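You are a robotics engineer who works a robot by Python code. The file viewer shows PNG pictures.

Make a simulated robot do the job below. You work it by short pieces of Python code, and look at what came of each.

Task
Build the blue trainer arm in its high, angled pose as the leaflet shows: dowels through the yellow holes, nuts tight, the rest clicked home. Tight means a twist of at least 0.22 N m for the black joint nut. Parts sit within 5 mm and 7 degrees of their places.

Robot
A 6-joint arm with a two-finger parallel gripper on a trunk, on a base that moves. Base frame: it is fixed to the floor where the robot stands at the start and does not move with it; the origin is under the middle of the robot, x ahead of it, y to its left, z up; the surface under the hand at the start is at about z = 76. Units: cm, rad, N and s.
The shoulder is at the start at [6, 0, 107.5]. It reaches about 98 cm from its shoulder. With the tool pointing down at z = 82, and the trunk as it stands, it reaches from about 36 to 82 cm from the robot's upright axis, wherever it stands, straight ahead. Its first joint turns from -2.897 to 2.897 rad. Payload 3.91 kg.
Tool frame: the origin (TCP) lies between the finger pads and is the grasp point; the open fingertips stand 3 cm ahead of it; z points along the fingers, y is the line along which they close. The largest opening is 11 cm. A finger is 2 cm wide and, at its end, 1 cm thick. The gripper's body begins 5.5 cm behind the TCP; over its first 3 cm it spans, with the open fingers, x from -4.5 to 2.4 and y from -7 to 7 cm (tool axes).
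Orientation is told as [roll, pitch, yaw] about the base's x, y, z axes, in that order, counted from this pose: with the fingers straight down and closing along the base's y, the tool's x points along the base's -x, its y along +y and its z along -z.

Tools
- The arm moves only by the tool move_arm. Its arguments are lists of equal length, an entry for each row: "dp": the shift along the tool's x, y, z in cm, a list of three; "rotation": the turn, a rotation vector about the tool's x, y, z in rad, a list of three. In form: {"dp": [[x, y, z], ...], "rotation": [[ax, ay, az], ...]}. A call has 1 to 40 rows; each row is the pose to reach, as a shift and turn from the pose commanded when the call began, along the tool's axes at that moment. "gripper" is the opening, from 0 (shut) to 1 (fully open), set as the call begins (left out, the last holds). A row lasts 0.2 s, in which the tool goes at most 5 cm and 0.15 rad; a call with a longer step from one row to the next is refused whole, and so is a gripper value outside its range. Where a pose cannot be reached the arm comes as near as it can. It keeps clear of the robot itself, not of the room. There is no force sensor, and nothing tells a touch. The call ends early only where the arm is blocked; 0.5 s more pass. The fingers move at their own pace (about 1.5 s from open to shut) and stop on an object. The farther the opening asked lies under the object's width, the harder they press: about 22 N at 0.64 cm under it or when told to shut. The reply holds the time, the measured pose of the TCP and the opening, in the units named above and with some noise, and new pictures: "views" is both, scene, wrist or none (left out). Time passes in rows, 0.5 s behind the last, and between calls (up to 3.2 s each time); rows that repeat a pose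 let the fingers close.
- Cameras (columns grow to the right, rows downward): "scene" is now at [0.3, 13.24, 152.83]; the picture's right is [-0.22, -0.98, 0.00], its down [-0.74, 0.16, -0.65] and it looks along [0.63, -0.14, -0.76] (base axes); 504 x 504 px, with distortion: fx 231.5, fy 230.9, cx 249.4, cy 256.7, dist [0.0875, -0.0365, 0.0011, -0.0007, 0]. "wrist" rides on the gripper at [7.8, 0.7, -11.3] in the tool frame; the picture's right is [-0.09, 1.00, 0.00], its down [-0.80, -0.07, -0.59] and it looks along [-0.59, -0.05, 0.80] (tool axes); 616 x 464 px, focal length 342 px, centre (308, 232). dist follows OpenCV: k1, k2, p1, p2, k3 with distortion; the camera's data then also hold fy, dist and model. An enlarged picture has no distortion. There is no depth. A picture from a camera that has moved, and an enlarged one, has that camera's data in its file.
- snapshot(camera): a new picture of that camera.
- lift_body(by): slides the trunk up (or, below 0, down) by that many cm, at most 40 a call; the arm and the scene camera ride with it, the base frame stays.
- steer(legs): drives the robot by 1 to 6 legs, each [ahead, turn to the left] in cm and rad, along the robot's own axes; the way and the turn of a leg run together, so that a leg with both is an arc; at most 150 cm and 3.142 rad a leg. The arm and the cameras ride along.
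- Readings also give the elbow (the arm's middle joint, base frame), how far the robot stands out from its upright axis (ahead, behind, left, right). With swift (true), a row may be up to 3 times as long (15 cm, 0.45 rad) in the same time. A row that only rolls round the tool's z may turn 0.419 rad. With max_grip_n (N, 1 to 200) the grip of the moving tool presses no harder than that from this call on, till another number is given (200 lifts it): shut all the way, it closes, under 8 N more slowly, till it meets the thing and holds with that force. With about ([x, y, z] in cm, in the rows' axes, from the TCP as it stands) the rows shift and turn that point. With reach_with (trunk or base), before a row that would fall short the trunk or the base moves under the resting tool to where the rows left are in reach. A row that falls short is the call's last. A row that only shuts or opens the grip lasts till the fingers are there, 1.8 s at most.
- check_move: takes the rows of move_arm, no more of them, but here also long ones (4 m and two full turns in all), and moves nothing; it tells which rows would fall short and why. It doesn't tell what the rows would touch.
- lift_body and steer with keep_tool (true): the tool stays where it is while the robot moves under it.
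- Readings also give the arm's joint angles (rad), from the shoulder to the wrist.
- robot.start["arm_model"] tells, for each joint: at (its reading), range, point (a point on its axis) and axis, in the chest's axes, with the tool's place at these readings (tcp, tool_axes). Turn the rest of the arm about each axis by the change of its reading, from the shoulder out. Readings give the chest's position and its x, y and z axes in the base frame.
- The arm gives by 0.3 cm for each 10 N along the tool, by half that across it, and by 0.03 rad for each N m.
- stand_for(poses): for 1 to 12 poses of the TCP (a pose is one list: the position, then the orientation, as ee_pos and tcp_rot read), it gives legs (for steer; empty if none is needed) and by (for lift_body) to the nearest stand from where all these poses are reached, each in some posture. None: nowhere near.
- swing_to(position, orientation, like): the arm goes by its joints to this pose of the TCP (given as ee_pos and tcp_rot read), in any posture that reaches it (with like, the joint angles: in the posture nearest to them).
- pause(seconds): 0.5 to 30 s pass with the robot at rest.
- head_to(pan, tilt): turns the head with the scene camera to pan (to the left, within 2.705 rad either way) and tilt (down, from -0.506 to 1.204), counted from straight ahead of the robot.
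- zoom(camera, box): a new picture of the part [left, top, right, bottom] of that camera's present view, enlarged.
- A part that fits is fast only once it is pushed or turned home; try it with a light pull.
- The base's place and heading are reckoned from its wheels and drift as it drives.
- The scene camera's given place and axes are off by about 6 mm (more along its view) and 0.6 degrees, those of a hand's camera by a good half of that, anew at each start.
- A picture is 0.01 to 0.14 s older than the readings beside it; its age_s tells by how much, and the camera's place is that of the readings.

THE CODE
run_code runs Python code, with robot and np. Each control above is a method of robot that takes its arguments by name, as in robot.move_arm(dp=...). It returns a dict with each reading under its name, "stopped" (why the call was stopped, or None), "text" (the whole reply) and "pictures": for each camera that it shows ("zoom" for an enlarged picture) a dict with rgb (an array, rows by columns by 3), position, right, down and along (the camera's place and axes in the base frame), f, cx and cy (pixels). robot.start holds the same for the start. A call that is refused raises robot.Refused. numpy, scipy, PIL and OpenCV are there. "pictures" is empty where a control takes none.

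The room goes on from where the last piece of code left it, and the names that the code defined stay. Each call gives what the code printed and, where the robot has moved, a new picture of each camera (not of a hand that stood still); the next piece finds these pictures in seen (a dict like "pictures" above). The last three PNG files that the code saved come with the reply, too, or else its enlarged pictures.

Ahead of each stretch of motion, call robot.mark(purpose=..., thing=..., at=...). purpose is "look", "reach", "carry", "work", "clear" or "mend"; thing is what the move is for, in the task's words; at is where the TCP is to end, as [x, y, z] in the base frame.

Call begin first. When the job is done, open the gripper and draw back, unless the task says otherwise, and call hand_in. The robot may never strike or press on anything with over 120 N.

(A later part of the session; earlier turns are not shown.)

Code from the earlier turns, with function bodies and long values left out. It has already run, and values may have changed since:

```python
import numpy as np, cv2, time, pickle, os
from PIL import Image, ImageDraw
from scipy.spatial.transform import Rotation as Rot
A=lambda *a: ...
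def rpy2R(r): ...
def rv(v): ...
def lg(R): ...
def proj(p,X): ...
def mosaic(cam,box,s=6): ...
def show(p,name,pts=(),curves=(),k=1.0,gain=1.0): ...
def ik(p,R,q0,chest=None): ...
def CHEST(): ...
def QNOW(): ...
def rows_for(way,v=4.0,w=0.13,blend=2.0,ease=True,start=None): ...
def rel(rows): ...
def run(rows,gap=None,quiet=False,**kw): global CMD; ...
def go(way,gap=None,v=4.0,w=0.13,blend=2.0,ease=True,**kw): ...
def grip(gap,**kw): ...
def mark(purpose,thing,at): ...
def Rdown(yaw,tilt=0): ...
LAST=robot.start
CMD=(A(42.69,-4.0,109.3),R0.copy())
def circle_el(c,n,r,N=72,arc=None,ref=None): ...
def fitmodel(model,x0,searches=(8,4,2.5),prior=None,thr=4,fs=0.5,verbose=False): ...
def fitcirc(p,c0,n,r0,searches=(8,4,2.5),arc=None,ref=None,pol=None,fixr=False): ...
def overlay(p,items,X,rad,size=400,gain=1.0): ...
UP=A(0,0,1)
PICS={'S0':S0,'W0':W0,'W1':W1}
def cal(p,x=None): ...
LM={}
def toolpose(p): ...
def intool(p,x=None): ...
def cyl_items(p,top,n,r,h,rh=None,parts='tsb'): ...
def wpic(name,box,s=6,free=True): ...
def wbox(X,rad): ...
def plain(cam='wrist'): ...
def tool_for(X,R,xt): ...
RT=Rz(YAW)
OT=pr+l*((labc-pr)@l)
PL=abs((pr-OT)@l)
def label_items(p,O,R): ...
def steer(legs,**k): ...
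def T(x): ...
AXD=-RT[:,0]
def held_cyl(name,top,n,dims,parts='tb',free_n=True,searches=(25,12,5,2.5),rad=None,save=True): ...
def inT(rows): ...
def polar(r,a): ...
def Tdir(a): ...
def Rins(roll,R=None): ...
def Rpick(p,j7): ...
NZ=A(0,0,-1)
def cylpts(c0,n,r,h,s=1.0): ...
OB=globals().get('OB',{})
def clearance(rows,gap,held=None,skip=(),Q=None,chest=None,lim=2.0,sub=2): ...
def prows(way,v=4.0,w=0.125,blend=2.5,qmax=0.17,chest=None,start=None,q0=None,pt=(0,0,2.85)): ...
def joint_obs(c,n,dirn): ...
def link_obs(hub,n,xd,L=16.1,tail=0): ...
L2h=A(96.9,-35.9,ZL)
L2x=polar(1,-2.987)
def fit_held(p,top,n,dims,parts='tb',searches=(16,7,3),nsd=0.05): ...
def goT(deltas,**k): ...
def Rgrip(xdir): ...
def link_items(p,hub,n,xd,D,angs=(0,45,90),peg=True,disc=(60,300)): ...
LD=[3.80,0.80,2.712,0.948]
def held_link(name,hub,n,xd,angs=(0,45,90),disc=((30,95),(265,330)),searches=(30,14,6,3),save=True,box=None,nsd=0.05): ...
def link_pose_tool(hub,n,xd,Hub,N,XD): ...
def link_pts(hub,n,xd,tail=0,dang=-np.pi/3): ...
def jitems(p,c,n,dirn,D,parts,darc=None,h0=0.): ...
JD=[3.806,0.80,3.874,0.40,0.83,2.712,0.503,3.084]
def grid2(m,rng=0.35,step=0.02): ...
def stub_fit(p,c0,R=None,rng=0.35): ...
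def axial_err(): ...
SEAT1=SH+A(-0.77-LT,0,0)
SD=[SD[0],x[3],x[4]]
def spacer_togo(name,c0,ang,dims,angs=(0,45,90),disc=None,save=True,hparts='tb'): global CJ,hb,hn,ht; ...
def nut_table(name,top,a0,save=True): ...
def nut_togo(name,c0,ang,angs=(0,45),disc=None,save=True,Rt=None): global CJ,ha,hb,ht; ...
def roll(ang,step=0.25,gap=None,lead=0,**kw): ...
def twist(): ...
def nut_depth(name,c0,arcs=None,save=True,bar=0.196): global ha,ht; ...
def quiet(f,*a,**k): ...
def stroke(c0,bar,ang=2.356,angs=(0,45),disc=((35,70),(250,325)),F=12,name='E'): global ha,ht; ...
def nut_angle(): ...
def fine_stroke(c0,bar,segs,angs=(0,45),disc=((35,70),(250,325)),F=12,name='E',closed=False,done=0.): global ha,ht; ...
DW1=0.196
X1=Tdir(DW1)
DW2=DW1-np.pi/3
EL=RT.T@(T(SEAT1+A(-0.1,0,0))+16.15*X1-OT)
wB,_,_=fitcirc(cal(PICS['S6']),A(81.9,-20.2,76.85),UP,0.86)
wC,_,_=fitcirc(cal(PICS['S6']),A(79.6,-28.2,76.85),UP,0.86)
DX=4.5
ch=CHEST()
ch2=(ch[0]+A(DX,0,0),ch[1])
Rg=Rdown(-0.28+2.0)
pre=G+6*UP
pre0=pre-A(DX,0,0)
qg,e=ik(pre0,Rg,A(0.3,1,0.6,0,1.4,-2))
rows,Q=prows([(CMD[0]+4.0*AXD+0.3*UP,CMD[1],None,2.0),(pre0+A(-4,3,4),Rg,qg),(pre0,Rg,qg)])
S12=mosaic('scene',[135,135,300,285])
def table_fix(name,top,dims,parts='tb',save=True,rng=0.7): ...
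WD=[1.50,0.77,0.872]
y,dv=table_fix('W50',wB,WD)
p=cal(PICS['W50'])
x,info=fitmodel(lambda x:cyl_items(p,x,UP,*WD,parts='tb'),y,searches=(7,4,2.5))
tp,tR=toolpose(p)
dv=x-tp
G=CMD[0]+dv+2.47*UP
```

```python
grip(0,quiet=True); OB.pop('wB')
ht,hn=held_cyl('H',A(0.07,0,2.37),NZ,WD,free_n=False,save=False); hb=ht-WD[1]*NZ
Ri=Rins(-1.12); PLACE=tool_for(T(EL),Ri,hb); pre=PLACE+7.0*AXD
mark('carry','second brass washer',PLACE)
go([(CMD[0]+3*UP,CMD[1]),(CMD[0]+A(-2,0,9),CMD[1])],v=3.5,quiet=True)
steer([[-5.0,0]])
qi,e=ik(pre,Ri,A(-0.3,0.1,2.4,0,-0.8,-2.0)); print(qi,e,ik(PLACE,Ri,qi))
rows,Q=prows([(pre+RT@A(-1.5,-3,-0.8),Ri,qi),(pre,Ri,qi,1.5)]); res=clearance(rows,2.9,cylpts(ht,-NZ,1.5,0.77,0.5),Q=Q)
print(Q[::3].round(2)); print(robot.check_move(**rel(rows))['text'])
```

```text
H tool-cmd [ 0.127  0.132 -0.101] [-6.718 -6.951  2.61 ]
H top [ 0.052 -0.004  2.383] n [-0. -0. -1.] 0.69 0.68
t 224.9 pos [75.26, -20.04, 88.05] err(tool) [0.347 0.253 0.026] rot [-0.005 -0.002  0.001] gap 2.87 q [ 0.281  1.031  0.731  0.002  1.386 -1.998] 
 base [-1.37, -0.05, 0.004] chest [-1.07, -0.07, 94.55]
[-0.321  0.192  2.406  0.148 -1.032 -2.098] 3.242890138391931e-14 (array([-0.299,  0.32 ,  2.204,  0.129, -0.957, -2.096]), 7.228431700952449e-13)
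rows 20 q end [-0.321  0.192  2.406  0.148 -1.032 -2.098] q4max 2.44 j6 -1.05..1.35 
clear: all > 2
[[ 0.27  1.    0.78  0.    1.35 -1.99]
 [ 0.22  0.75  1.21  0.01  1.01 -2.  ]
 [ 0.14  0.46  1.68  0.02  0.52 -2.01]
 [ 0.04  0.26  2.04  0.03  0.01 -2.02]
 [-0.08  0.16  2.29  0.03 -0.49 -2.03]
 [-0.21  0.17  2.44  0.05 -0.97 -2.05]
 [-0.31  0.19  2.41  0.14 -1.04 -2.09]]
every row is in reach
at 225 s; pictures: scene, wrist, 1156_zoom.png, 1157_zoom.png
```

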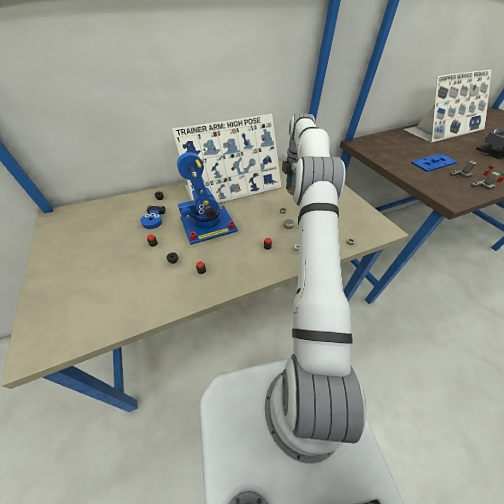

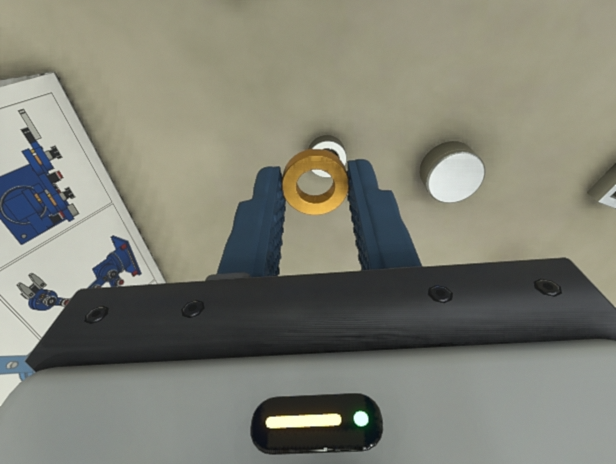

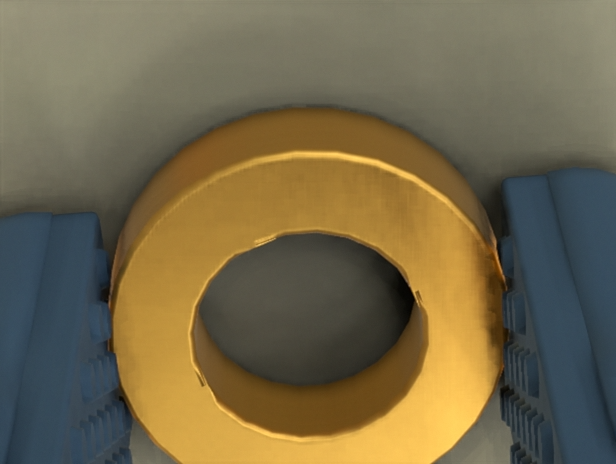

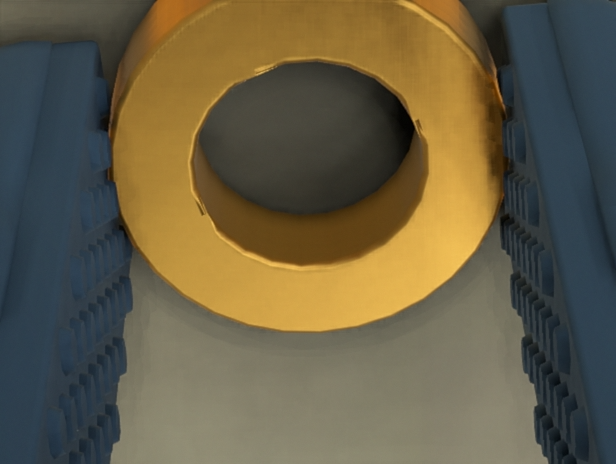

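```python
def resync():
    global CMD
    p=dict(robot.zoom(camera='wrist',box=[260,100,363,177])['pictures']['zoom'],cam='wrist'); tp,tR=toolpose(p)
    pos=(tp+A(LAST['ee_pos']))/2; R=Rot.from_matrix([tR,rpy2R(LAST['tcp_rot'])]).mean().as_matrix(); print('resync',pos-CMD[0],lg(R@CMD[1].T)*1e3); CMD=(pos,R)
resync()
rows,Q=prows([(pre+RT@A(-1.5,-3,-0.8),Ri,qi),(pre,Ri,qi,1.5)])
run(rows)
def fit_joint2(p,c0,ang0,parts='DAW',darc=None,R=None,rng=0.7,h0=0.):
    R=RT if R is None else R; n=-R[:,0]; dirn=lambda a:R@A(0,np.sin(a),np.cos(a))
    def m(x):
        c=c0+R@x[:3]; it=jitems(p,c,n,dirn(x[3]),JD,parts.replace('D',''),h0=h0)
        if 'D' in parts: it.append((p,circle_el(c,n,JD[0],N=120,arc=darc,ref=p['position']-c0)))
        return it
    a,b=grid2(lambda a,b:m(A(0,a,b,ang0)),rng,0.035)
    x,info=fitmodel(m,[0,a,b,ang0],searches=(16,8,4,2.5),prior=lambda x:np.r_[x[0]/0.5,(x[3]-ang0)/0.02]*0.3)
    print('joint',x,info['rms'],info['inl']); return c0+R@x[:3],x,m(x)
def ring_togo(name,c0,ang,dims,parts='DAW',darc=None,save=True):
    global ht,hn,hb,CJ,AJ
    p=wpic(name,wbox([c0,CMD[0]+CMD[1]@ht],3.8),free=False) if name not in PICS else cal(PICS[name])
    CJ,x,its=fit_joint2(p,c0,ang,parts,darc); AJ=x[3]
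    ht,hn,i2=fit_held(p,ht,NZ,dims,nsd=0.002); tp,tR=toolpose(p); hb=ht-dims[1]*NZ
    tg=RT.T@(CJ-(tp+tR@hb)); print('to go (T)',tg,'tool axis',RT.T@tR[:,2])
    if save: overlay(p,its+i2,CJ+2*AXD,4,480).save('z1.png')
    return tg
WD=[1.512,0.775,0.878]; ht=ht+A(-0.06,0,0.1)
tg=ring_togo('F1',T(EL),DW2,WD,darc=(-125,125))
```

```text
resync [-0.143 -0.371 -0.038] [ 2.867  6.111 -0.694]
rows 20 q end [-0.321  0.192  2.406  0.148 -1.032 -2.098] q4max 2.44 j6 -1.05..1.36 
t 229.5 pos [56.93, 14.75, 103.27] err(tool) [-0.079  0.091 -0.048] rot [-0.004  0.001  0.004] gap 2.87 q [-0.321  0.19   2.41   0.152 -1.031 -2.098] 
F1 tool-cmd [-0.18   0.002 -0.013] [-3.247 -2.68   2.048]
joint [ 0.201  0.158 -0.215 -0.849] 0.64 0.93
held [0.035 0.006 2.398] [-0.025  0.011 -1.   ] 0.69 0.68
to go (T) [ 7.195 -0.017 -0.105] tool axis [ 1.     0.001 -0.004]
at 230 s; pictures: scene, wrist, z1.png
```

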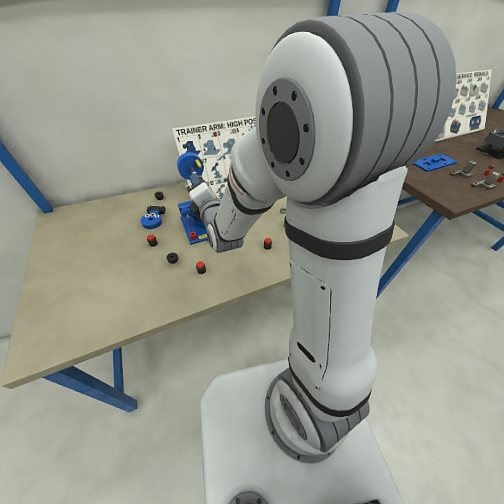

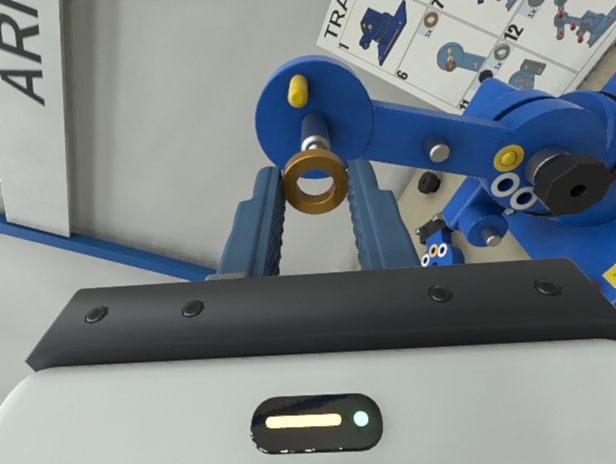

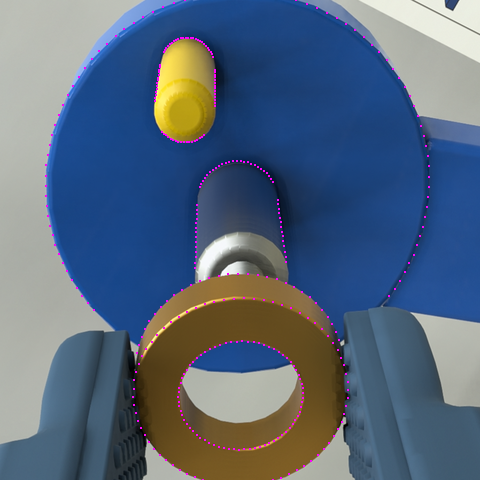

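```python
def washer_in(tg,tag,thing):
    s=tg[0]-4.3
    goT([(s*k,tg[1]*0.8,tg[2]*0.8) for k in [0.1,0.35,0.65,0.88,1.0]],quiet=True)
    tg=ring_togo(tag+'2',CJ,AJ,WD,'DW',darc=(-115,115))
    goT([(s,tg[1]*0.7,tg[2]*0.7) for s in [0.05,0.3,tg[0]-3.6,tg[0]-3.35]],quiet=True)
    tg=ring_togo(tag+'3',CJ,AJ,WD,'DW',darc=(-110,110))
    if tg[0]<3.55:
        goT([((tg[0]+0.2)*k,0,0) for k in [0.08,0.23,0.42,0.6,0.77,0.9,1.0]],quiet=True); axial_err()
        tg=ring_togo(tag+'4',CJ,AJ,WD,'DW',darc=(-100,100))
    return tg
tg=washer_in(tg,'F','second brass washer')
```

```text
F2 tool-cmd [ 0.042 -0.064  0.128] [-3.069 -3.377  1.158]
joint [-0.08  -0.18   0.079 -0.846] 0.72 0.91
held [ 0.031 -0.003  2.416] [-0.021 -0.    -1.   ] 0.68 0.64
to go (T) [ 4.061 -0.023 -0.103] tool axis [ 1.     0.002 -0.004]
F3 tool-cmd [-0.095 -0.088  0.123] [-4.082 -1.518  2.758]
joint [ 0.086  0.074 -0.045 -0.848] 0.63 0.84
held [ 0.026 -0.002  2.448] [ 0.001  0.    -1.   ] 0.65 0.65
to go (T) [ 3.41  -0.064 -0.035] tool axis [ 1.    -0.    -0.004]
 short by 0.13 / 0.08
F4 tool-cmd [-0.013 -0.084 -0.126] [-3.226 -1.574 -0.906]
joint [-0.177 -0.086  0.04  -0.848] 0.75 0.81
held [0.052 0.002 2.368] [-0.  0. -1.] 0.68 0.61
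to go (T) [-0.047 -0.051 -0.037] tool axis [ 1.     0.    -0.004]
at 234 s; pictures: scene, wrist, z1.png
```

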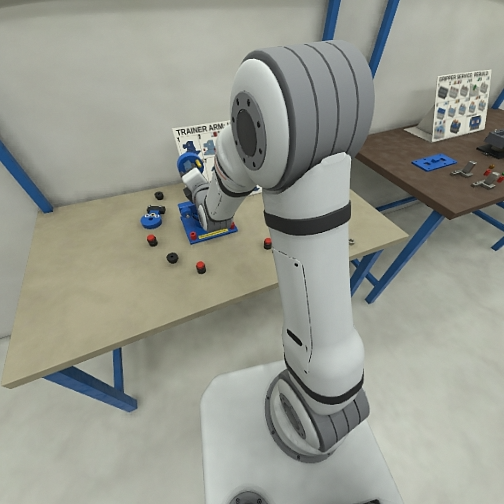

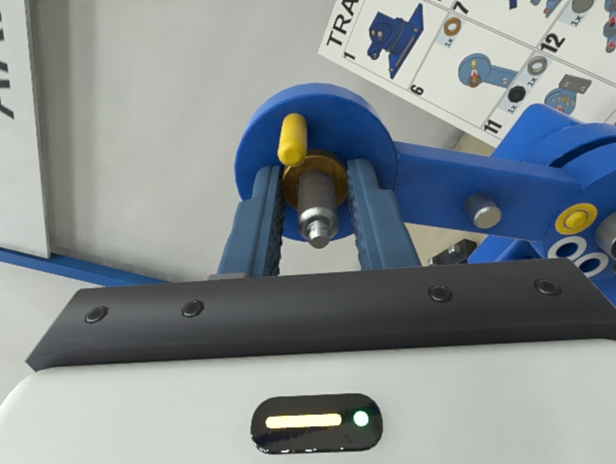

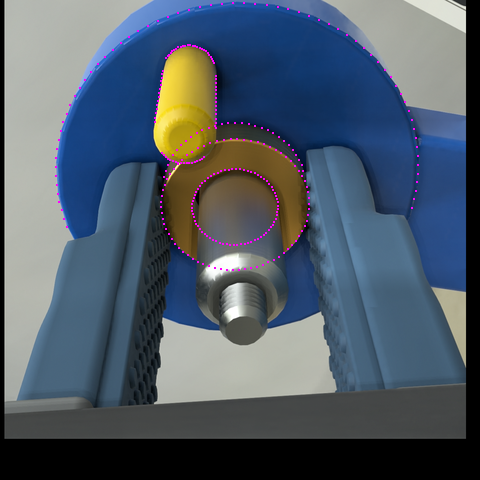

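```python
ELW=CJ.copy(); DW2=-0.848; print('elbow now',RT.T@(CJ-OT))
def drift(name='SD'):
    """where the stand's label appears now, as a shift (x,y) of the stand"""
    q=plain('scene') if False else None
    ch=CHEST(); c=dict(robot.zoom(camera='scene',box=[210,210,294,294])['pictures']['zoom'],cam='scene')
    c=cal(c); c.update(f=231.5,cx=249.4,cy=256.7); u,v=proj(c,OT)
    P_=mosaic('scene',[u-42,v-42,u+42,v+42]); PICS[name]=P_; p=cal(P_)
    m=lambda a,b: label_items(p,OT+A(a,b,0),RT)+[(p,circle_el(T([0,s*PL,2.13])+A(a,b,0),UP,1.09,N=30)) for s in (1,-1)]
    x,info=fitmodel(lambda x:m(*x),grid2(m,1.0,0.05),searches=(3,2)); print('stand shift',x,info['rms'],info['inl']); return A(*x,0)
def Rgrip_t(xdir,tilt): R=Rgrip(xdir); return R@rv([0,tilt,0])
GO2=6.0; TL=np.radians(15); Rg=Rgrip_t(-L2x,TL); print(Rg)
gp=L2h+GO2*L2x; gp[2]=76.05+0.2+0.26+0.97; G=gp-2.0*Rg[:,2]; pre=G+8*UP
DX=15.5; pre0=pre-A(DX,0,0)+1.5*UP; ch=CHEST(); ch2=(ch[0]+A(DX,0,0),ch[1])
qg,e=ik(pre0,Rg,A(0.5,1,0.7,0,1.2,2.5)); print(qg,e,ik(G,Rg,qg,ch2))
mark('clear','second brass washer',CMD[0]+8*AXD)
goT([(-0.1,0,0)],gap=4.2,quiet=True)
rows,Q=prows([(CMD[0]+7.8*AXD,CMD[1],None,2.5),(pre0+A(-3,5,4),Rg,qg),(pre0,Rg,qg)],w=0.14,qmax=0.2); res=clearance(rows[3:],6.0,Q=Q[3:],lim=2.5); print(inT(rows)[:7])
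```

```text
elbow now [ 1.684  3.171 25.976]
[[ 0.954  0.154  0.256]
 [ 0.149 -0.988  0.04 ]
 [ 0.259  0.    -0.966]]
[0.53  1.128 0.533 0.171 1.279 2.428] 1.5978813900490145e-10 (array([0.53 , 1.181, 0.683, 0.186, 1.08 , 2.389]), 4.819809647341972e-14)
rows 45 q end [0.53  1.127 0.536 0.171 1.278 2.427] q4max 2.42 j6 -1.02..1.28 
clear: all > 2.5
[[ 1.   3.2 25.9]
 [-0.4  3.2 25.9]
 [-2.7  3.2 25.9]
 [-4.7  3.  25.9]
 [-5.8  2.3 25.7]
 [-6.   1.  25.3]
 [-5.9 -0.3 25. ]]
at 235 s; pictures: scene, wrist
```

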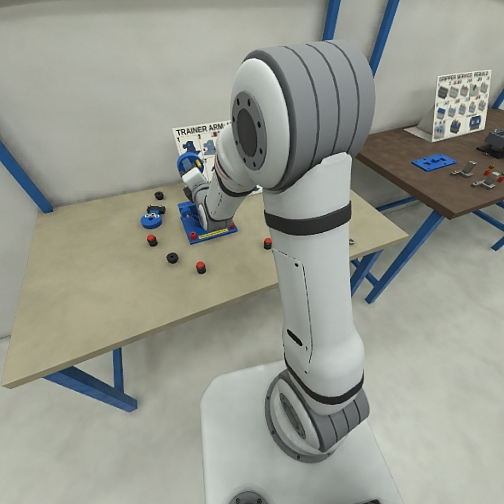

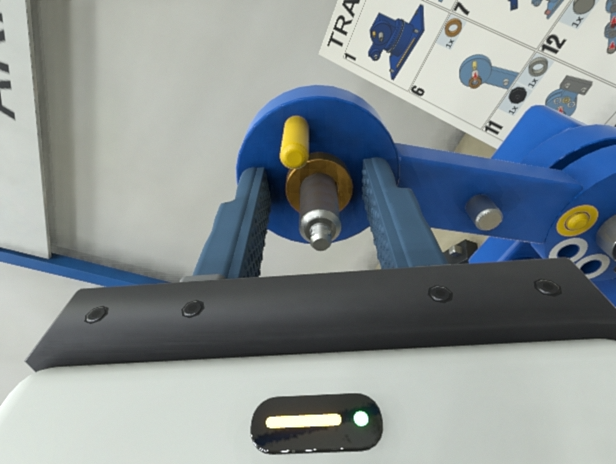

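```python
pre0=pre-A(DX,0,0)+2.5*UP; R1=Rg@rv([0,0,-0.8]); q1,e=ik(pre0,R1,qg+A(0,0,0,0,0,-0.8)); print(q1,e)
rows,Q=prows([(CMD[0]+7.8*AXD,CMD[1],None,2.5),(pre0+A(-3,5,4),R1@rv([0,0,-0.3]),q1),(pre0,R1,q1)],w=0.14,qmax=0.2); res=clearance(rows[3:],6.0,Q=Q[3:],lim=2.5)
clearance([(pre0+A(s,0,0),R1) for s in np.linspace(0,DX,8)],6.0,lim=3)
mark('reach','forearm link',G)
run([CMD]+rows,gap=6.0)
D0=drift('SD0')
r=steer([[DX,0]]); resync()
D1=drift('SD1')
Image.fromarray(PICS['SD1']['rgb']).save('z1.png')
```

```text
[0.53  1.129 0.505 0.17  1.306 1.632] 2.2832138699085867e-14
rows 38 q end [0.53  1.129 0.505 0.17  1.306 1.632] q4max 2.41 j6 -1.01..1.31 
clear: all > 2.5
clear: all > 3
t 243.8 pos [75.28, -36.92, 89.62] err(tool) [0.111 0.209 0.363] rot [ 0.     0.    -0.003] gap 5.96 q [0.529 1.15  0.468 0.169 1.321 1.634] 
stand shift [-0.05   0.139] 0.39 0.99
t 245.7 pos [91.67, -36.69, 89.55] err(tool) [0.076 0.141 0.461] rot [ 0.     0.002 -0.005] gap 5.96 q [0.529 1.15  0.469 0.169 1.321 1.634] 
 base [15.7, 0.23, 0.002] chest [15.34, -0.0, 94.62]
resync [ 0.267  0.025 -0.335] [-0.288  0.295  3.907]
stand shift [-0.101  0.14 ] 0.48 1.0
at 246 s; pictures: scene, wrist, z1.png
```

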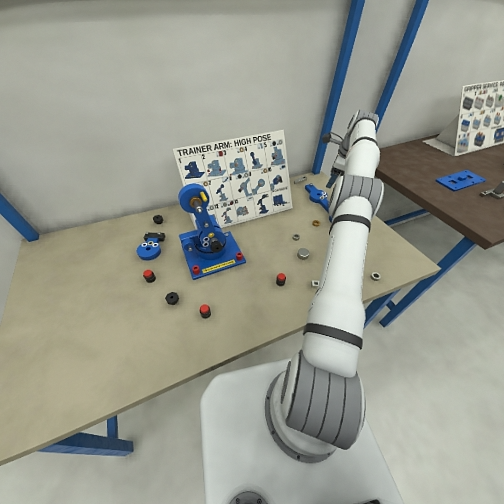

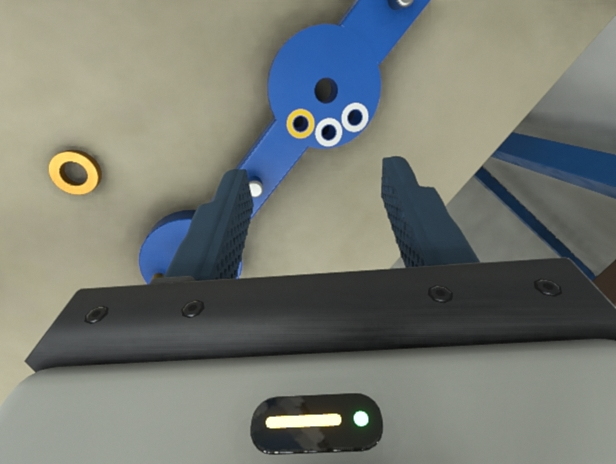

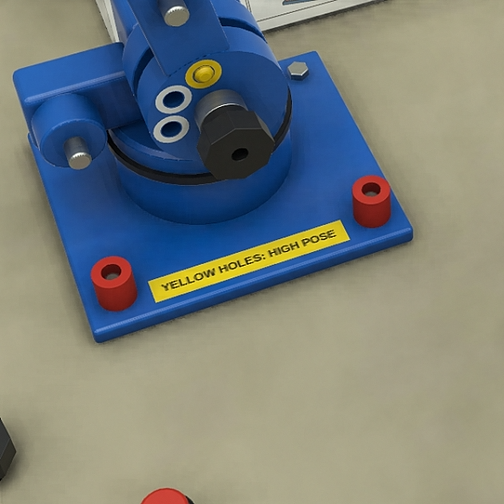

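```python
def link_table(name,h0,a0,angs=(0,45,90),disc=((35,140),(220,325)),z=78.05,save=True):
    h0=A(h0[0],h0[1],z); p=wpic(name,wbox([h0],4.0),free=False)
    m=lambda x: link_items(p,x[:3],UP,polar(1,x[3]),LD,angs=angs,disc=disc)
    a,b=grid2(lambda a,b:m(np.r_[h0+A(a,b,0),a0]),0.9,0.04)
    x,info=fitmodel(m,[*(h0+A(a,b,0)),a0],searches=(14,7,3)); print(name,x,info['rms'],info['inl'])
    if save: overlay(p,m(x),x[:3],4.2,360).save('z1.png')
    tp,tR=toolpose(p); return x,tp
x,tp=link_table('G1',L2h,-2.987)
L2xn=polar(1,x[3]); Rg=Rgrip_t(-L2xn,TL); gp=x[:3]+GO2*L2xn; gp[2]=x[2]-2.0+0.25+0.26+0.97; G=gp-2.0*Rg[:,2]+(CMD[0]-tp); print(G,x[2])
qg,e=ik(G,Rg,QNOW()+A(0,0,0,0,0,0.8)); print(qg,e)
rows=rows_for([(G+5*UP,Rg),(G+2*UP,Rg,2.5),(G,Rg,1.2)],v=3,w=0.14); clearance(rows,6.0,lim=2,skip=('table',))
```

```text
G1 tool-cmd [ 0.032 -0.006 -0.068] [ 0.324 -1.333  0.696]
G1 [ 96.52  -35.459  78.023  -2.981] 0.54 1.0
[ 90.091 -36.531  79.365] 78.02302912829177
[0.538 1.124 0.801 0.195 1.021 2.363] 1.5086341055804116e-14
clear: [(0.7, 'finger', 'L2', 10)]
at 246 s; pictures: z1.png
```

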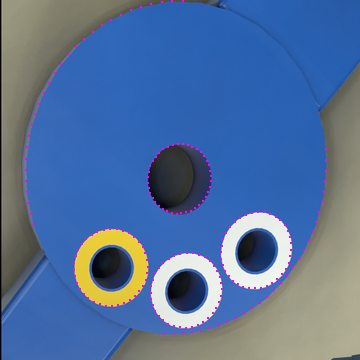

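```python
mark('reach','forearm link',G)
run(rows)
tp,tR=toolpose(dict(robot.zoom(camera='wrist',box=[260,100,363,177])['pictures']['zoom'],cam='wrist'))
hh,hn,hx=held_link('H',tR.T@(x[:3]-tp),tR.T@UP,tR.T@L2xn); print(tR.T@(x[:3]-tp),'bottom under finger corner',(hh-2.0*hn-A(-1,0,3.0))@-hn)
```

```text
t 248.9 pos [90.18, -36.55, 79.55] err(tool) [ 0.129  0.033 -0.157] rot [-0.004  0.002  0.002] gap 5.96 q [0.538 1.124 0.796 0.194 1.023 2.368] 
H tool-cmd [ 0.192 -0.015 -0.117] [-2.817  1.725  4.396]
H hub [ 5.877 -0.128  3.185] n [ 0.261 -0.    -0.965] x [-0.965  0.003 -0.261] 0.65 0.83 sd [0.004 0.003 0.013 0.005 0.008 0.001]
[ 5.751 -0.046  3.11 ] bottom under finger corner 0.38307295746202874
at 249 s; pictures: scene, wrist, z1.png
```

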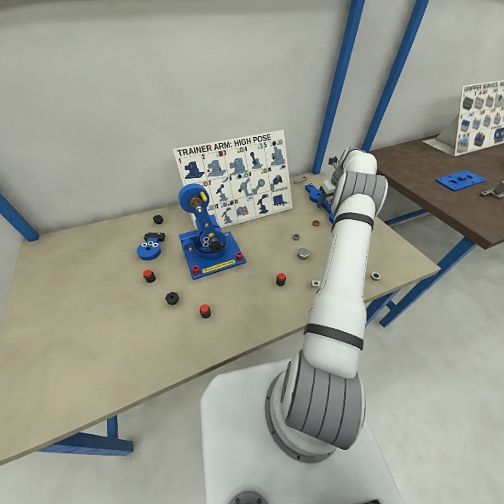

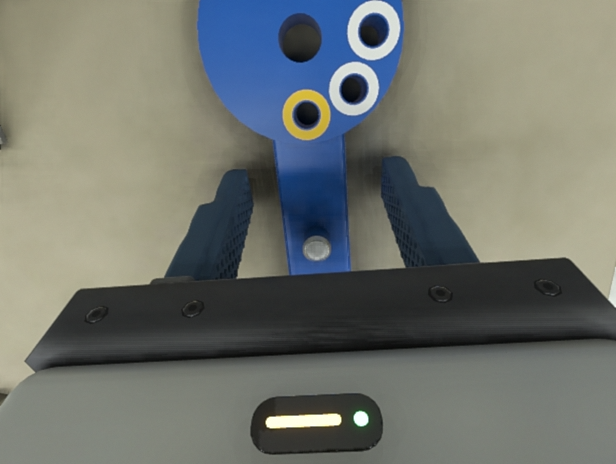

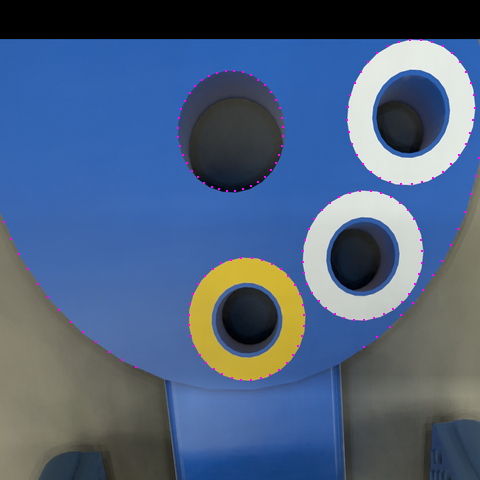

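```python
grip(0); OB.pop('L2')
SEAT2W=ELW+2.77*AXD
PLACE,Ri=link_pose_tool(hh,hn,hx,SEAT2W,AXD,Tdir(DW2))
mark('carry','forearm link',PLACE)
go([(CMD[0]+3*UP,CMD[1],2.0),(CMD[0]+A(-2,0.5,12),CMD[1])],v=3.5,quiet=True)
steer([[-15.7,0]]); resync()
hh,hn,hx=held_link('H',hh+A(0,0.12,0),hn,hx)
D2=drift('SD2')
ELW2=ELW+D2-D0; SEAT2W=ELW2+2.77*AXD
PLACE,Ri=link_pose_tool(hh,hn,hx,SEAT2W,AXD,Tdir(DW2)); pre=PLACE+5.3*AXD
qi,e=ik(pre,Ri,A(-0.1,0.1,2.2,0,-0.5,0.8)); print(qi,e,ik(PLACE,Ri,qi))
LP=link_pts(hh,hn,hx,tail=8.7,dang=-np.pi/6)
rows,Q=prows([(pre+RT@A(-2.5,-5,0),Ri@rv([0,0,0.1]),qi),(pre+1.2*AXD,Ri,qi,2.0),(pre,Ri,qi,1.0)]); res=clearance(rows,3.0,LP,Q=Q,lim=3); print(Q[::3].round(2))
```

```text
t 249.9 pos [90.22, -36.56, 79.56] err(tool) [ 0.169  0.049 -0.157] rot [-0.002  0.002  0.002] gap 2.97 q [0.538 1.126 0.791 0.194 1.026 2.368] 
t 253.4 pos [72.43, -36.11, 91.42] err(tool) [ 0.218  0.119 -0.031] rot [-0.003  0.002  0.001] gap 2.97 q [0.545 0.953 0.81  0.18  1.178 2.393] 
 base [-0.53, 0.05, 0.005] chest [-0.57, -0.04, 94.56]
resync [ 0.225 -0.006  0.179] [-1.404 -1.133 -3.492]
H tool-cmd [ 0.041 -0.077 -0.085] [ 0.664 -0.981  2.054]
H hub [ 5.846 -0.014  3.179] n [ 0.263 -0.001 -0.965] x [-0.965  0.002 -0.263] 0.72 0.9 sd [0.004 0.003 0.015 0.006 0.011 0.001]
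stand shift [-0.195  0.257] 0.42 0.99
[-0.061  0.041  2.307 -0.545 -0.667  1.253] 9.80962955736428e-13 (array([-0.078,  0.156,  2.161, -0.54 , -0.634,  1.261]), 2.851193823191053e-12)
rows 27 q end [-0.061  0.041  2.307 -0.545 -0.667  1.253] q4max 2.35 j6 -0.71..1.16 
clear: [(1.5, 'held', 'axle2', 26)]
[[ 0.53  0.93  0.85  0.17  1.16  2.38]
 [ 0.44  0.7   1.23  0.04  0.89  2.26]
 [ 0.34  0.49  1.55 -0.1   0.61  2.13]
 [ 0.26  0.32  1.81 -0.23  0.34  2.  ]
 [ 0.19  0.19  2.01 -0.36  0.08  1.87]
 [ 0.15  0.09  2.18 -0.49 -0.19  1.75]
 [ 0.12  0.02  2.29 -0.63 -0.47  1.62]
 [ 0.08  0.01  2.34 -0.71 -0.7   1.47]
 [-0.05  0.03  2.33 -0.56 -0.67  1.27]]
at 253 s; pictures: scene, wrist, z1.png
```

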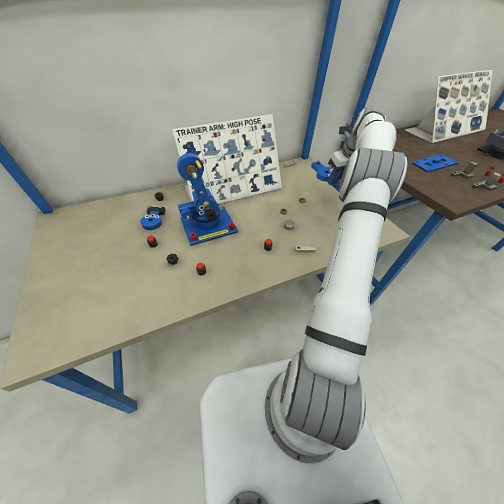

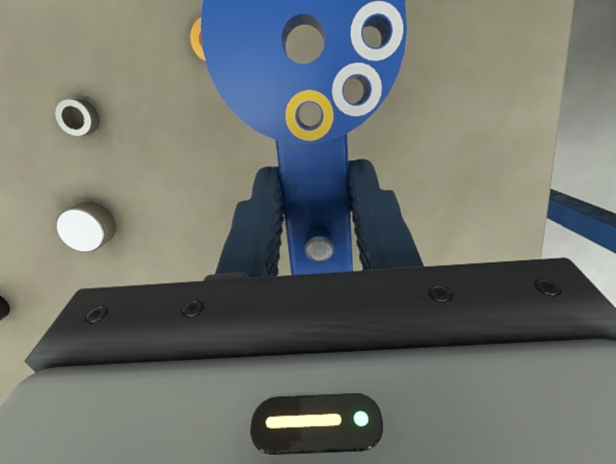

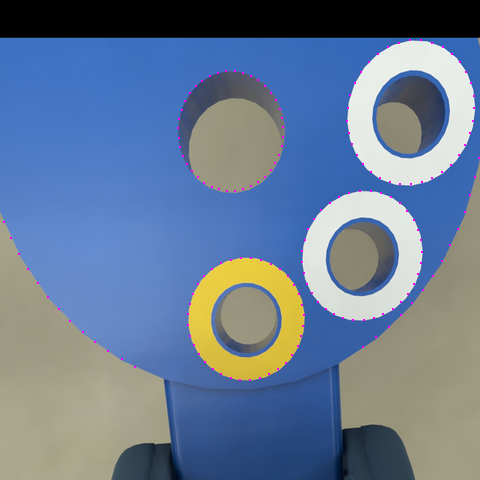

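```python
txt=robot.check_move(**rel(rows))['text']; print(txt)
def link_togo(name,c0,ang,seat=2.77,box=[255,5,420,165],angs=(0,45,90),save=True,rng=0.35,disc=((30,95),(265,330))):
    global hh,hn,hx,CJ,RERR
    p=wpic(name,box,free=False) if name not in PICS else cal(PICS[name]); q=intool(p); yd=np.cross(hn,hx)
    def fr(y): R=rv(y[3]*hx+y[4]*yd+y[5]*hn); return y[:3],R@hn,R@hx
    m=lambda y: link_items(q,*fr(y),LD,angs=angs,disc=disc)
    y,info=fitmodel(m,[*hh,0,0,0],searches=(14,6,3),prior=lambda y:y[3:]/0.005); hh,hn,hx=fr(y)
    CJ,its=stub_fit(p,c0,rng=rng); tp,tR=toolpose(p); back=tp+tR@(hh-2.0*hn)
    tg=RT.T@(CJ+(seat-2.0)*AXD-back); RERR=np.arctan2(*(RT.T@tR@hx)[1:])-ang; print('held',hh,info['inl'],'to go',tg,'n',RT.T@tR@hn,'roll err %.4f'%RERR)
    if save: overlay(p,its+jitems(p,CJ,AXD,Tdir(ang),JD,'W')[-1:]+[(p,circle_el(CJ+2.712*Tdir(ang)+3.084*AXD,AXD,0.32,N=24))],tp+tR@(hh+1.3*hx),2.2,480).save('z1.png')
    return tg
if 'every' in txt:
    run(rows); tg=link_togo('G2',ELW2,DW2,rng=0.5)
```

```text
every row is in reach
t 259.2 pos [58.12, 10.08, 107.49] err(tool) [ 0.119 -0.045 -0.238] rot [ 0.001 -0.001 -0.008] gap 2.97 q [-0.059  0.038  2.313 -0.543 -0.668  1.244] 
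G2 tool-cmd [ 0.111 -0.064 -0.167] [ 0.262 -1.996 -4.788]
stub [-0.022 -0.078] 0.23 1.0
held [ 5.836 -0.016  3.178] 0.87 to go [5.476 0.009 0.024] n [-1.     0.003 -0.001] roll err 0.0054
at 259 s; pictures: scene, wrist, z1.png
```

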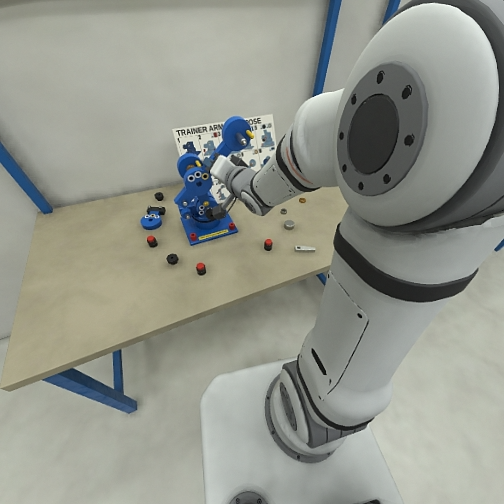

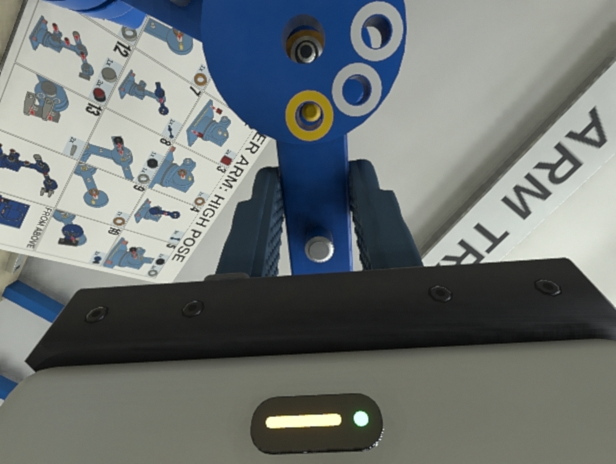

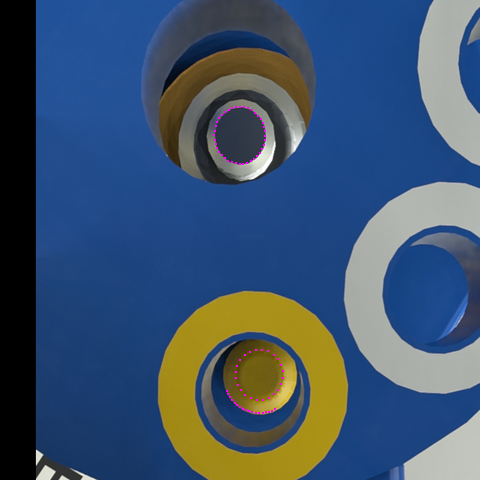

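```python
def link_move(deltas,droll=0.):
    """shift the held link (stand's frame), turning it about its hub"""
    H0=CMD[0]+CMD[1]@hh; R=rv(AXD*droll)@CMD[1]
    return run([(H0+RT@A(dv)-R@hh,R) for dv in deltas],quiet=True)
s=tg[0]-3.55
link_move([(s*k,tg[1],tg[2]) for k in [0.12,0.45,0.8,1.0]],-RERR*0.6)
tg=link_togo('G3',ELW2,DW2)
if np.hypot(tg[1],tg[2])<0.15:
    link_move([(s,tg[1]*0.8,tg[2]*0.8) for s in [0.08,0.35,0.65,tg[0]-2.6]]); axial_err()
    tg=link_togo('G4',ELW2,DW2)
```

```text
G3 tool-cmd [ 0.253 -0.154 -0.031] [-1.987 -3.824 -0.812]
stub [ 0.028 -0.093] 0.37 1.0
held [ 5.839 -0.013  3.171] 0.87 to go [ 3.452 -0.035  0.143] n [-1.     0.007 -0.   ] roll err -0.0028
 short by 0.09 / 0.09
G4 tool-cmd [ 0.029 -0.188 -0.085] [ 1.455  1.493 -2.985]
stub [-0.152 -0.064] 0.3 1.0
held [ 5.838 -0.012  3.176] 0.83 to go [ 2.624  0.012 -0.033] n [-1.     0.004  0.005] roll err -0.0000
at 261 s; pictures: scene, wrist, z1.png
```

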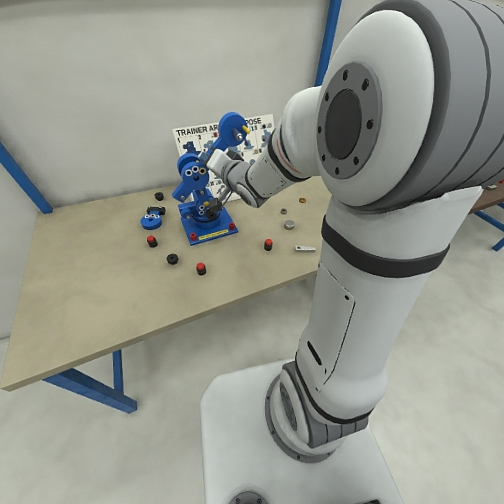

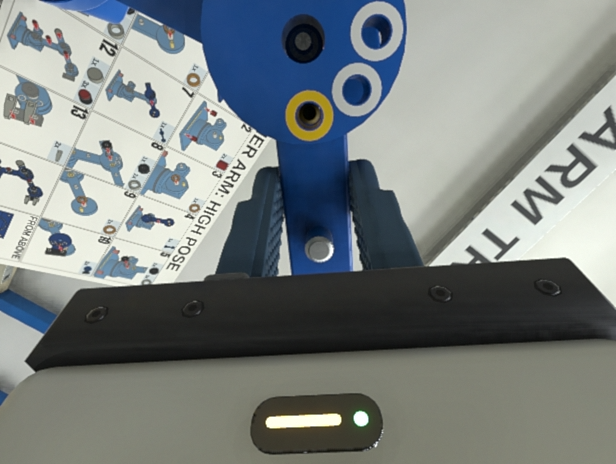

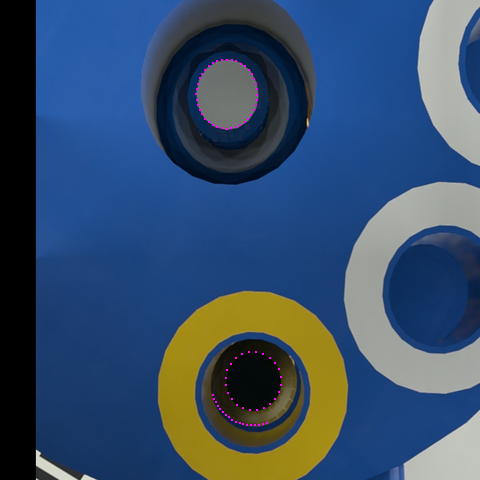

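```python
mark('work','forearm link',CMD[0]+RT@A(2.6,0,0))
goT([(s,0,0) for s in [0.15,0.4,0.65,0.85]],quiet=True)
if axial_err()<0.3:
    goT([(s,0,0) for s in [0.3,0.7,1.15,1.55,1.85,2.1]]); axial_err()
p=wpic('G5',[235,0,400,160],free=False); show(p,'z1.png',k=0.5)
```

```text
short by 0.20 / 0.22
t 264.0 pos [63.65, 11.09, 107.53] err(tool) [ 0.153 -0.148 -0.339] rot [ 0.     0.01  -0.005] gap 2.97 q [-0.073  0.159  2.155 -0.567 -0.63   1.281] 
 short by 0.45 / 0.37
G5 tool-cmd [ 0.273 -0.058 -0.387] [ 0.931  8.035 -4.269]
at 264 s; pictures: scene, wrist, z1.png
```

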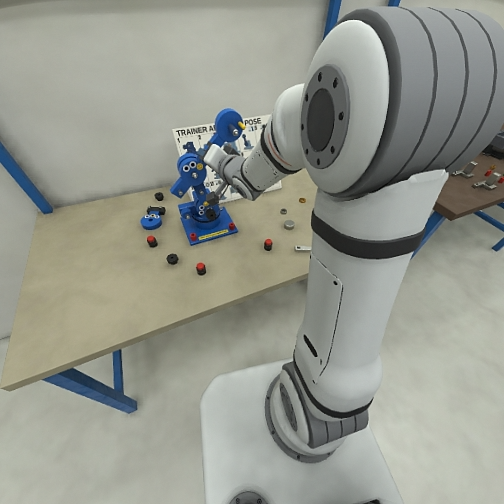

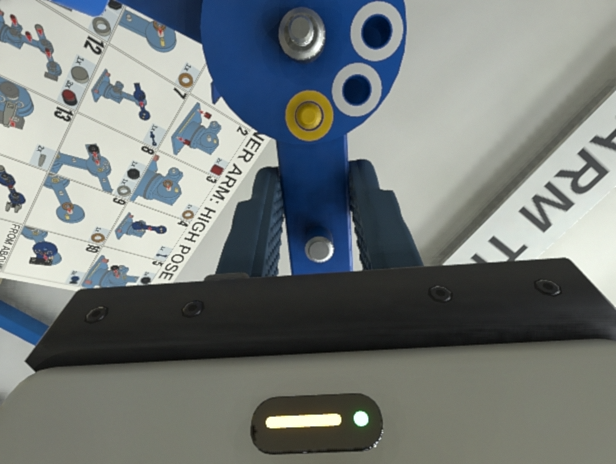

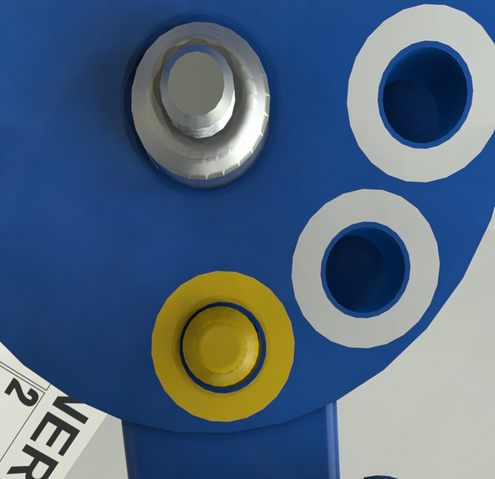

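```python
X2=Tdir(DW2); OB.pop('axle2'); OB['axle2']=joint_obs(ELW2,AXD,X2)
OB['L2']=link_obs(SEAT2W,AXD,X2,tail=8.7); DW3=DW2-np.pi/6; WR=SEAT2W+0.1*AXD+16.15*X2; OB['axle3']=joint_obs(WR,AXD,Tdir(DW3))
top=A(74.1,-17.6,77.22)+D2-A(-0.1,0.05,0); Rg=Rpick(top,-0.8); G=A(top[0],top[1],79.22); pre=G+5.5*UP
mark('clear','forearm link',CMD[0]+7*AXD)
goT([(-0.3,0,0)],quiet=True); grip(5.2,quiet=True)
qg,e=ik(pre,Rg,A(0.3,0.9,1,0,1.2,-0.8))
rows,Q=prows([(CMD[0]+5.5*AXD,CMD[1],None,2.5),(CMD[0]+RT@A(-6,-5,-8),CMD[1]@rv([0,0,-0.4]),None),(pre+A(-1,1,3),Rg,qg),(pre,Rg,qg)]); res=clearance(rows[2:],5.0,Q=Q[2:],lim=2.5)
if min([v[0] for v in res.values()]+[9])>1.2 and 'every' in robot.check_move(**rel(rows))['text']:
    mark('reach','second steel spacer',G); run(rows,gap=4.8)
    y,dv=table_fix('W60',top,SD)
    S13=mosaic('scene',[160,100,260,250]); PICS['S13']=S13; show(S13,'z2.png',k=0.7)
```

```text
rows 24 q end [ 0.255  0.952  0.978  0.     1.211 -0.8  ] q4max 2.36 j6 -0.84..1.21 
clear: [(2.1, 'finger', 'L2', 0), (2.4, 'wrist', 'axle3', 15)]
t 270.5 pos [73.94, -17.52, 84.62] err(tool) [ 0.122 -0.074  0.1  ] rot [0.002 0.004 0.003] gap 4.76 q [ 0.255  0.955  0.979 -0.007  1.208 -0.796] 
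W60 tool-cmd [ 0.1   -0.199  0.157] [5.535 1.489 4.45 ]
W60 [ 74.143 -17.424  77.22 ] 0.73 0.75
at 270 s; pictures: scene, wrist, z1.png, z2.png
```

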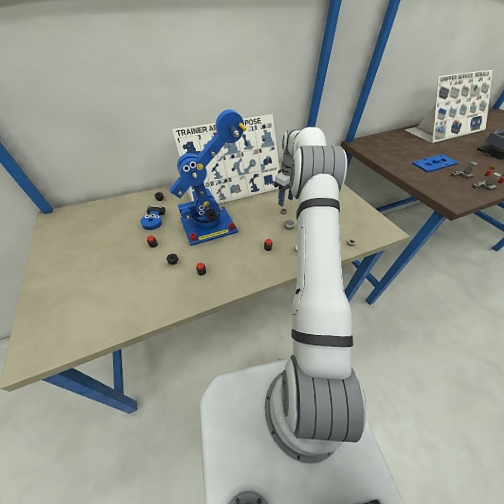

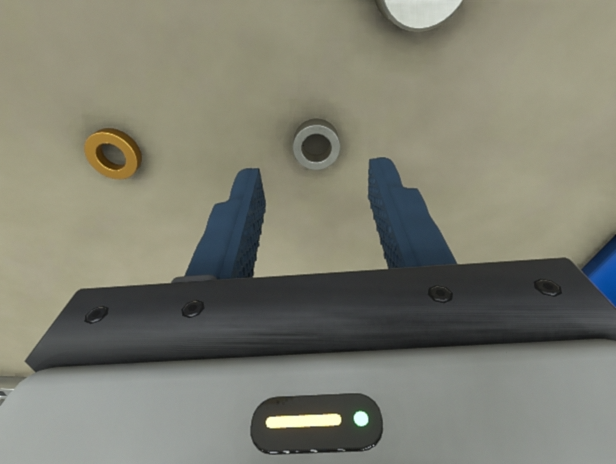

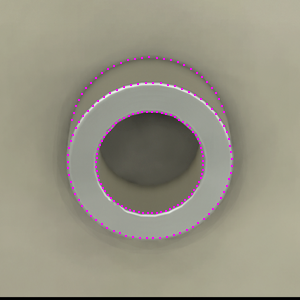

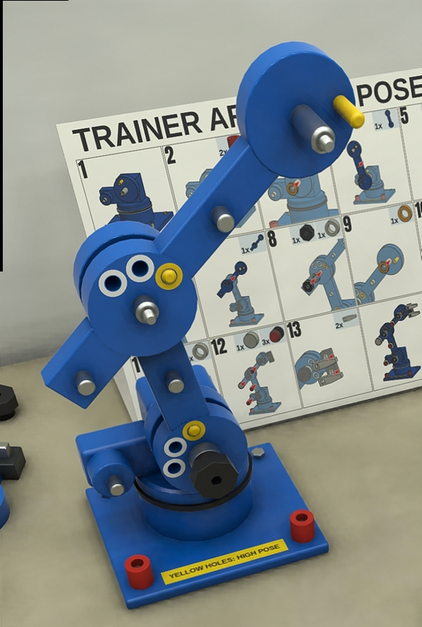

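```python
def pick_round(dv,zt,dims,parts='tb'):
    """dv: part's top from the tool as measured; zt: wanted top in the tool frame"""
    G=CMD[0]+dv+zt*UP; go([(G+2*UP,CMD[1]),(G,CMD[1],1.2)],v=3,quiet=True); grip(0)
    return held_cyl('H',A(0,0,zt),NZ,dims,free_n=False,parts=parts)[0]
ht=pick_round(dv,2.12,SD); hb=ht-SD[1]*NZ; OB.pop('spB')
Ri=Rins(-0.4); PLACE=tool_for(SEAT2W,Ri,hb); pre=PLACE+3.6*AXD
qi,e=ik(pre,Ri,A(-0.3,0.2,2.4,0.1,-1.0,-2.8)); print(qi,e)
rows,Q=prows([(CMD[0]+A(-1.5,0,5),CMD[1]),(pre+RT@A(-3,-9,-7),Ri@rv([0,0,0.4])@rv([0,-0.25,0]),qi),(pre+RT@A(-2.2,-1,-0.5),Ri@rv([0,0,0.05]),qi),(pre,Ri,qi,1.2)]); res=clearance(rows[1:],2.6,cylpts(ht,-NZ,1.35,1.2,0.5),Q=Q[1:],lim=3)
def safe(res,rows,lim=1.2):
    t=robot.check_move(**rel(rows))['text']; ok=min([v[0] for v in res.values()]+[9])>lim and 'every' in t
    if not ok: print('NOT RUN:',t)
    return ok
if safe(res,rows):
    mark('carry','second steel spacer',PLACE); run(rows)
    tg=spacer_togo('I1',SEAT2W,DW2,SD,disc=((35,130),(250,325)))
```

```text
t 272.7 pos [74.2, -17.38, 79.47] err(tool) [ 0.029 -0.192  0.027] rot [ 0.    -0.002  0.004] gap 2.54 q [ 0.253  1.009  1.012  0.002  1.121 -0.796] 
H tool-cmd [ 0.102 -0.09  -0.075] [-0.585 -1.583  3.656]
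H top [0.137 0.005 2.139] n [-0. -0. -1.] 0.71 0.77
[-0.324  0.196  2.412  0.154 -1.042 -2.82 ] 3.0379089210914426e-14
rows 30 q end [-0.324  0.196  2.412  0.154 -1.042 -2.82 ] q4max 2.50 j6 -1.07..1.13 
clear: [(1.8, 'held', 'axle2', 28), (2.3, 'finger', 'axle2', 28), (2.7, 'held', 'table', 0)]
t 279.1 pos [57.28, 14.97, 103.07] err(tool) [-0.095 -0.021 -0.013] rot [ 0.002 -0.004  0.004] gap 2.54 q [-0.323  0.199  2.412  0.148 -1.042 -2.813] 
I1 tool-cmd [-0.118 -0.049  0.144] [ 3.829 -6.619  4.619]
face [ 0.075  0.101 -0.043 -0.867] 0.68 0.88 [0.018 0.005 0.005]
held [0.099 0.002 2.207] [-0.003  0.    -1.   ] 0.74 0.74
to go (T) [ 3.462 -0.027  0.093] tool axis [ 1.     0.006 -0.005]
at 279 s; pictures: scene, wrist, z1.png
```

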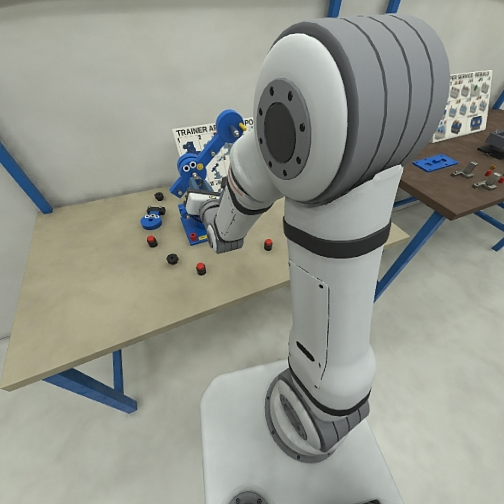

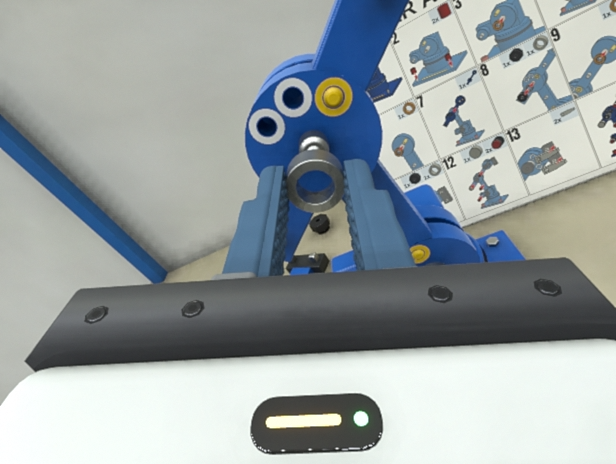

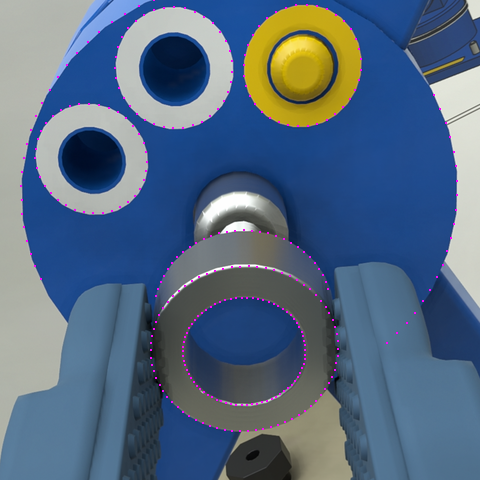

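```python
DW2=-0.867
def spacer_in(tg,tag,ang,angs,disc):
    s=tg[0]-1.55
    goT([(s*k,tg[1]*0.7,tg[2]*0.7) for k in [0.15,0.5,0.85,1.0]],quiet=True)
    tg=spacer_togo(tag+'2',CJ,ang,SD,angs=angs,disc=disc)
    goT([(s,tg[1]*0.65,tg[2]*0.65) for s in [0.05,0.25,tg[0]-0.95,tg[0]-0.7]],quiet=True)
    tg=spacer_togo(tag+'3',CJ,ang,SD,angs=angs,disc=disc)
    if tg[0]<0.92:
        goT([(s*(tg[0]+0.25),0,0) for s in [0.3,0.7,1.0]],quiet=True); axial_err()
        tg=spacer_togo(tag+'4',CJ,ang,SD,angs=angs,disc=disc)
    return tg
tg=spacer_in(tg,'I',DW2,(0,45,90),((35,105),(295,325)))
```

```text
I2 tool-cmd [-0.11  -0.166 -0.017] [ 2.974 -6.719  5.47 ]
face [-0.152  0.065 -0.052 -0.865] 0.69 0.85 [0.022 0.007 0.006]
held [0.112 0.007 2.18 ] [-0.004  0.    -1.   ] 0.68 0.71
to go (T) [ 1.587 -0.035 -0.088] tool axis [ 1.     0.005 -0.005]
I3 tool-cmd [-0.04  -0.076 -0.068] [ 1.449 -5.851  2.624]
face [-0.063 -0.036  0.077 -0.865] 0.68 0.82 [0.019 0.006 0.005]
held [0.111 0.006 2.182] [-0.004 -0.    -1.   ] 0.69 0.67
to go (T) [0.685 0.067 0.017] tool axis [ 1.     0.004 -0.005]
 short by 0.25 / 0.29
I4 tool-cmd [ 0.048 -0.093 -0.249] [ 5.114 -6.275  4.379]
face [ 0.135  0.     0.055 -0.867] 0.57 0.89 [0.013 0.004 0.004]
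held [0.127 0.001 2.19 ] [ 0.022 -0.    -1.   ] 0.73 0.57
to go (T) [ 0.058  0.063 -0.008] tool axis [ 1.     0.007 -0.004]
at 282 s; pictures: scene, wrist, z1.png
```

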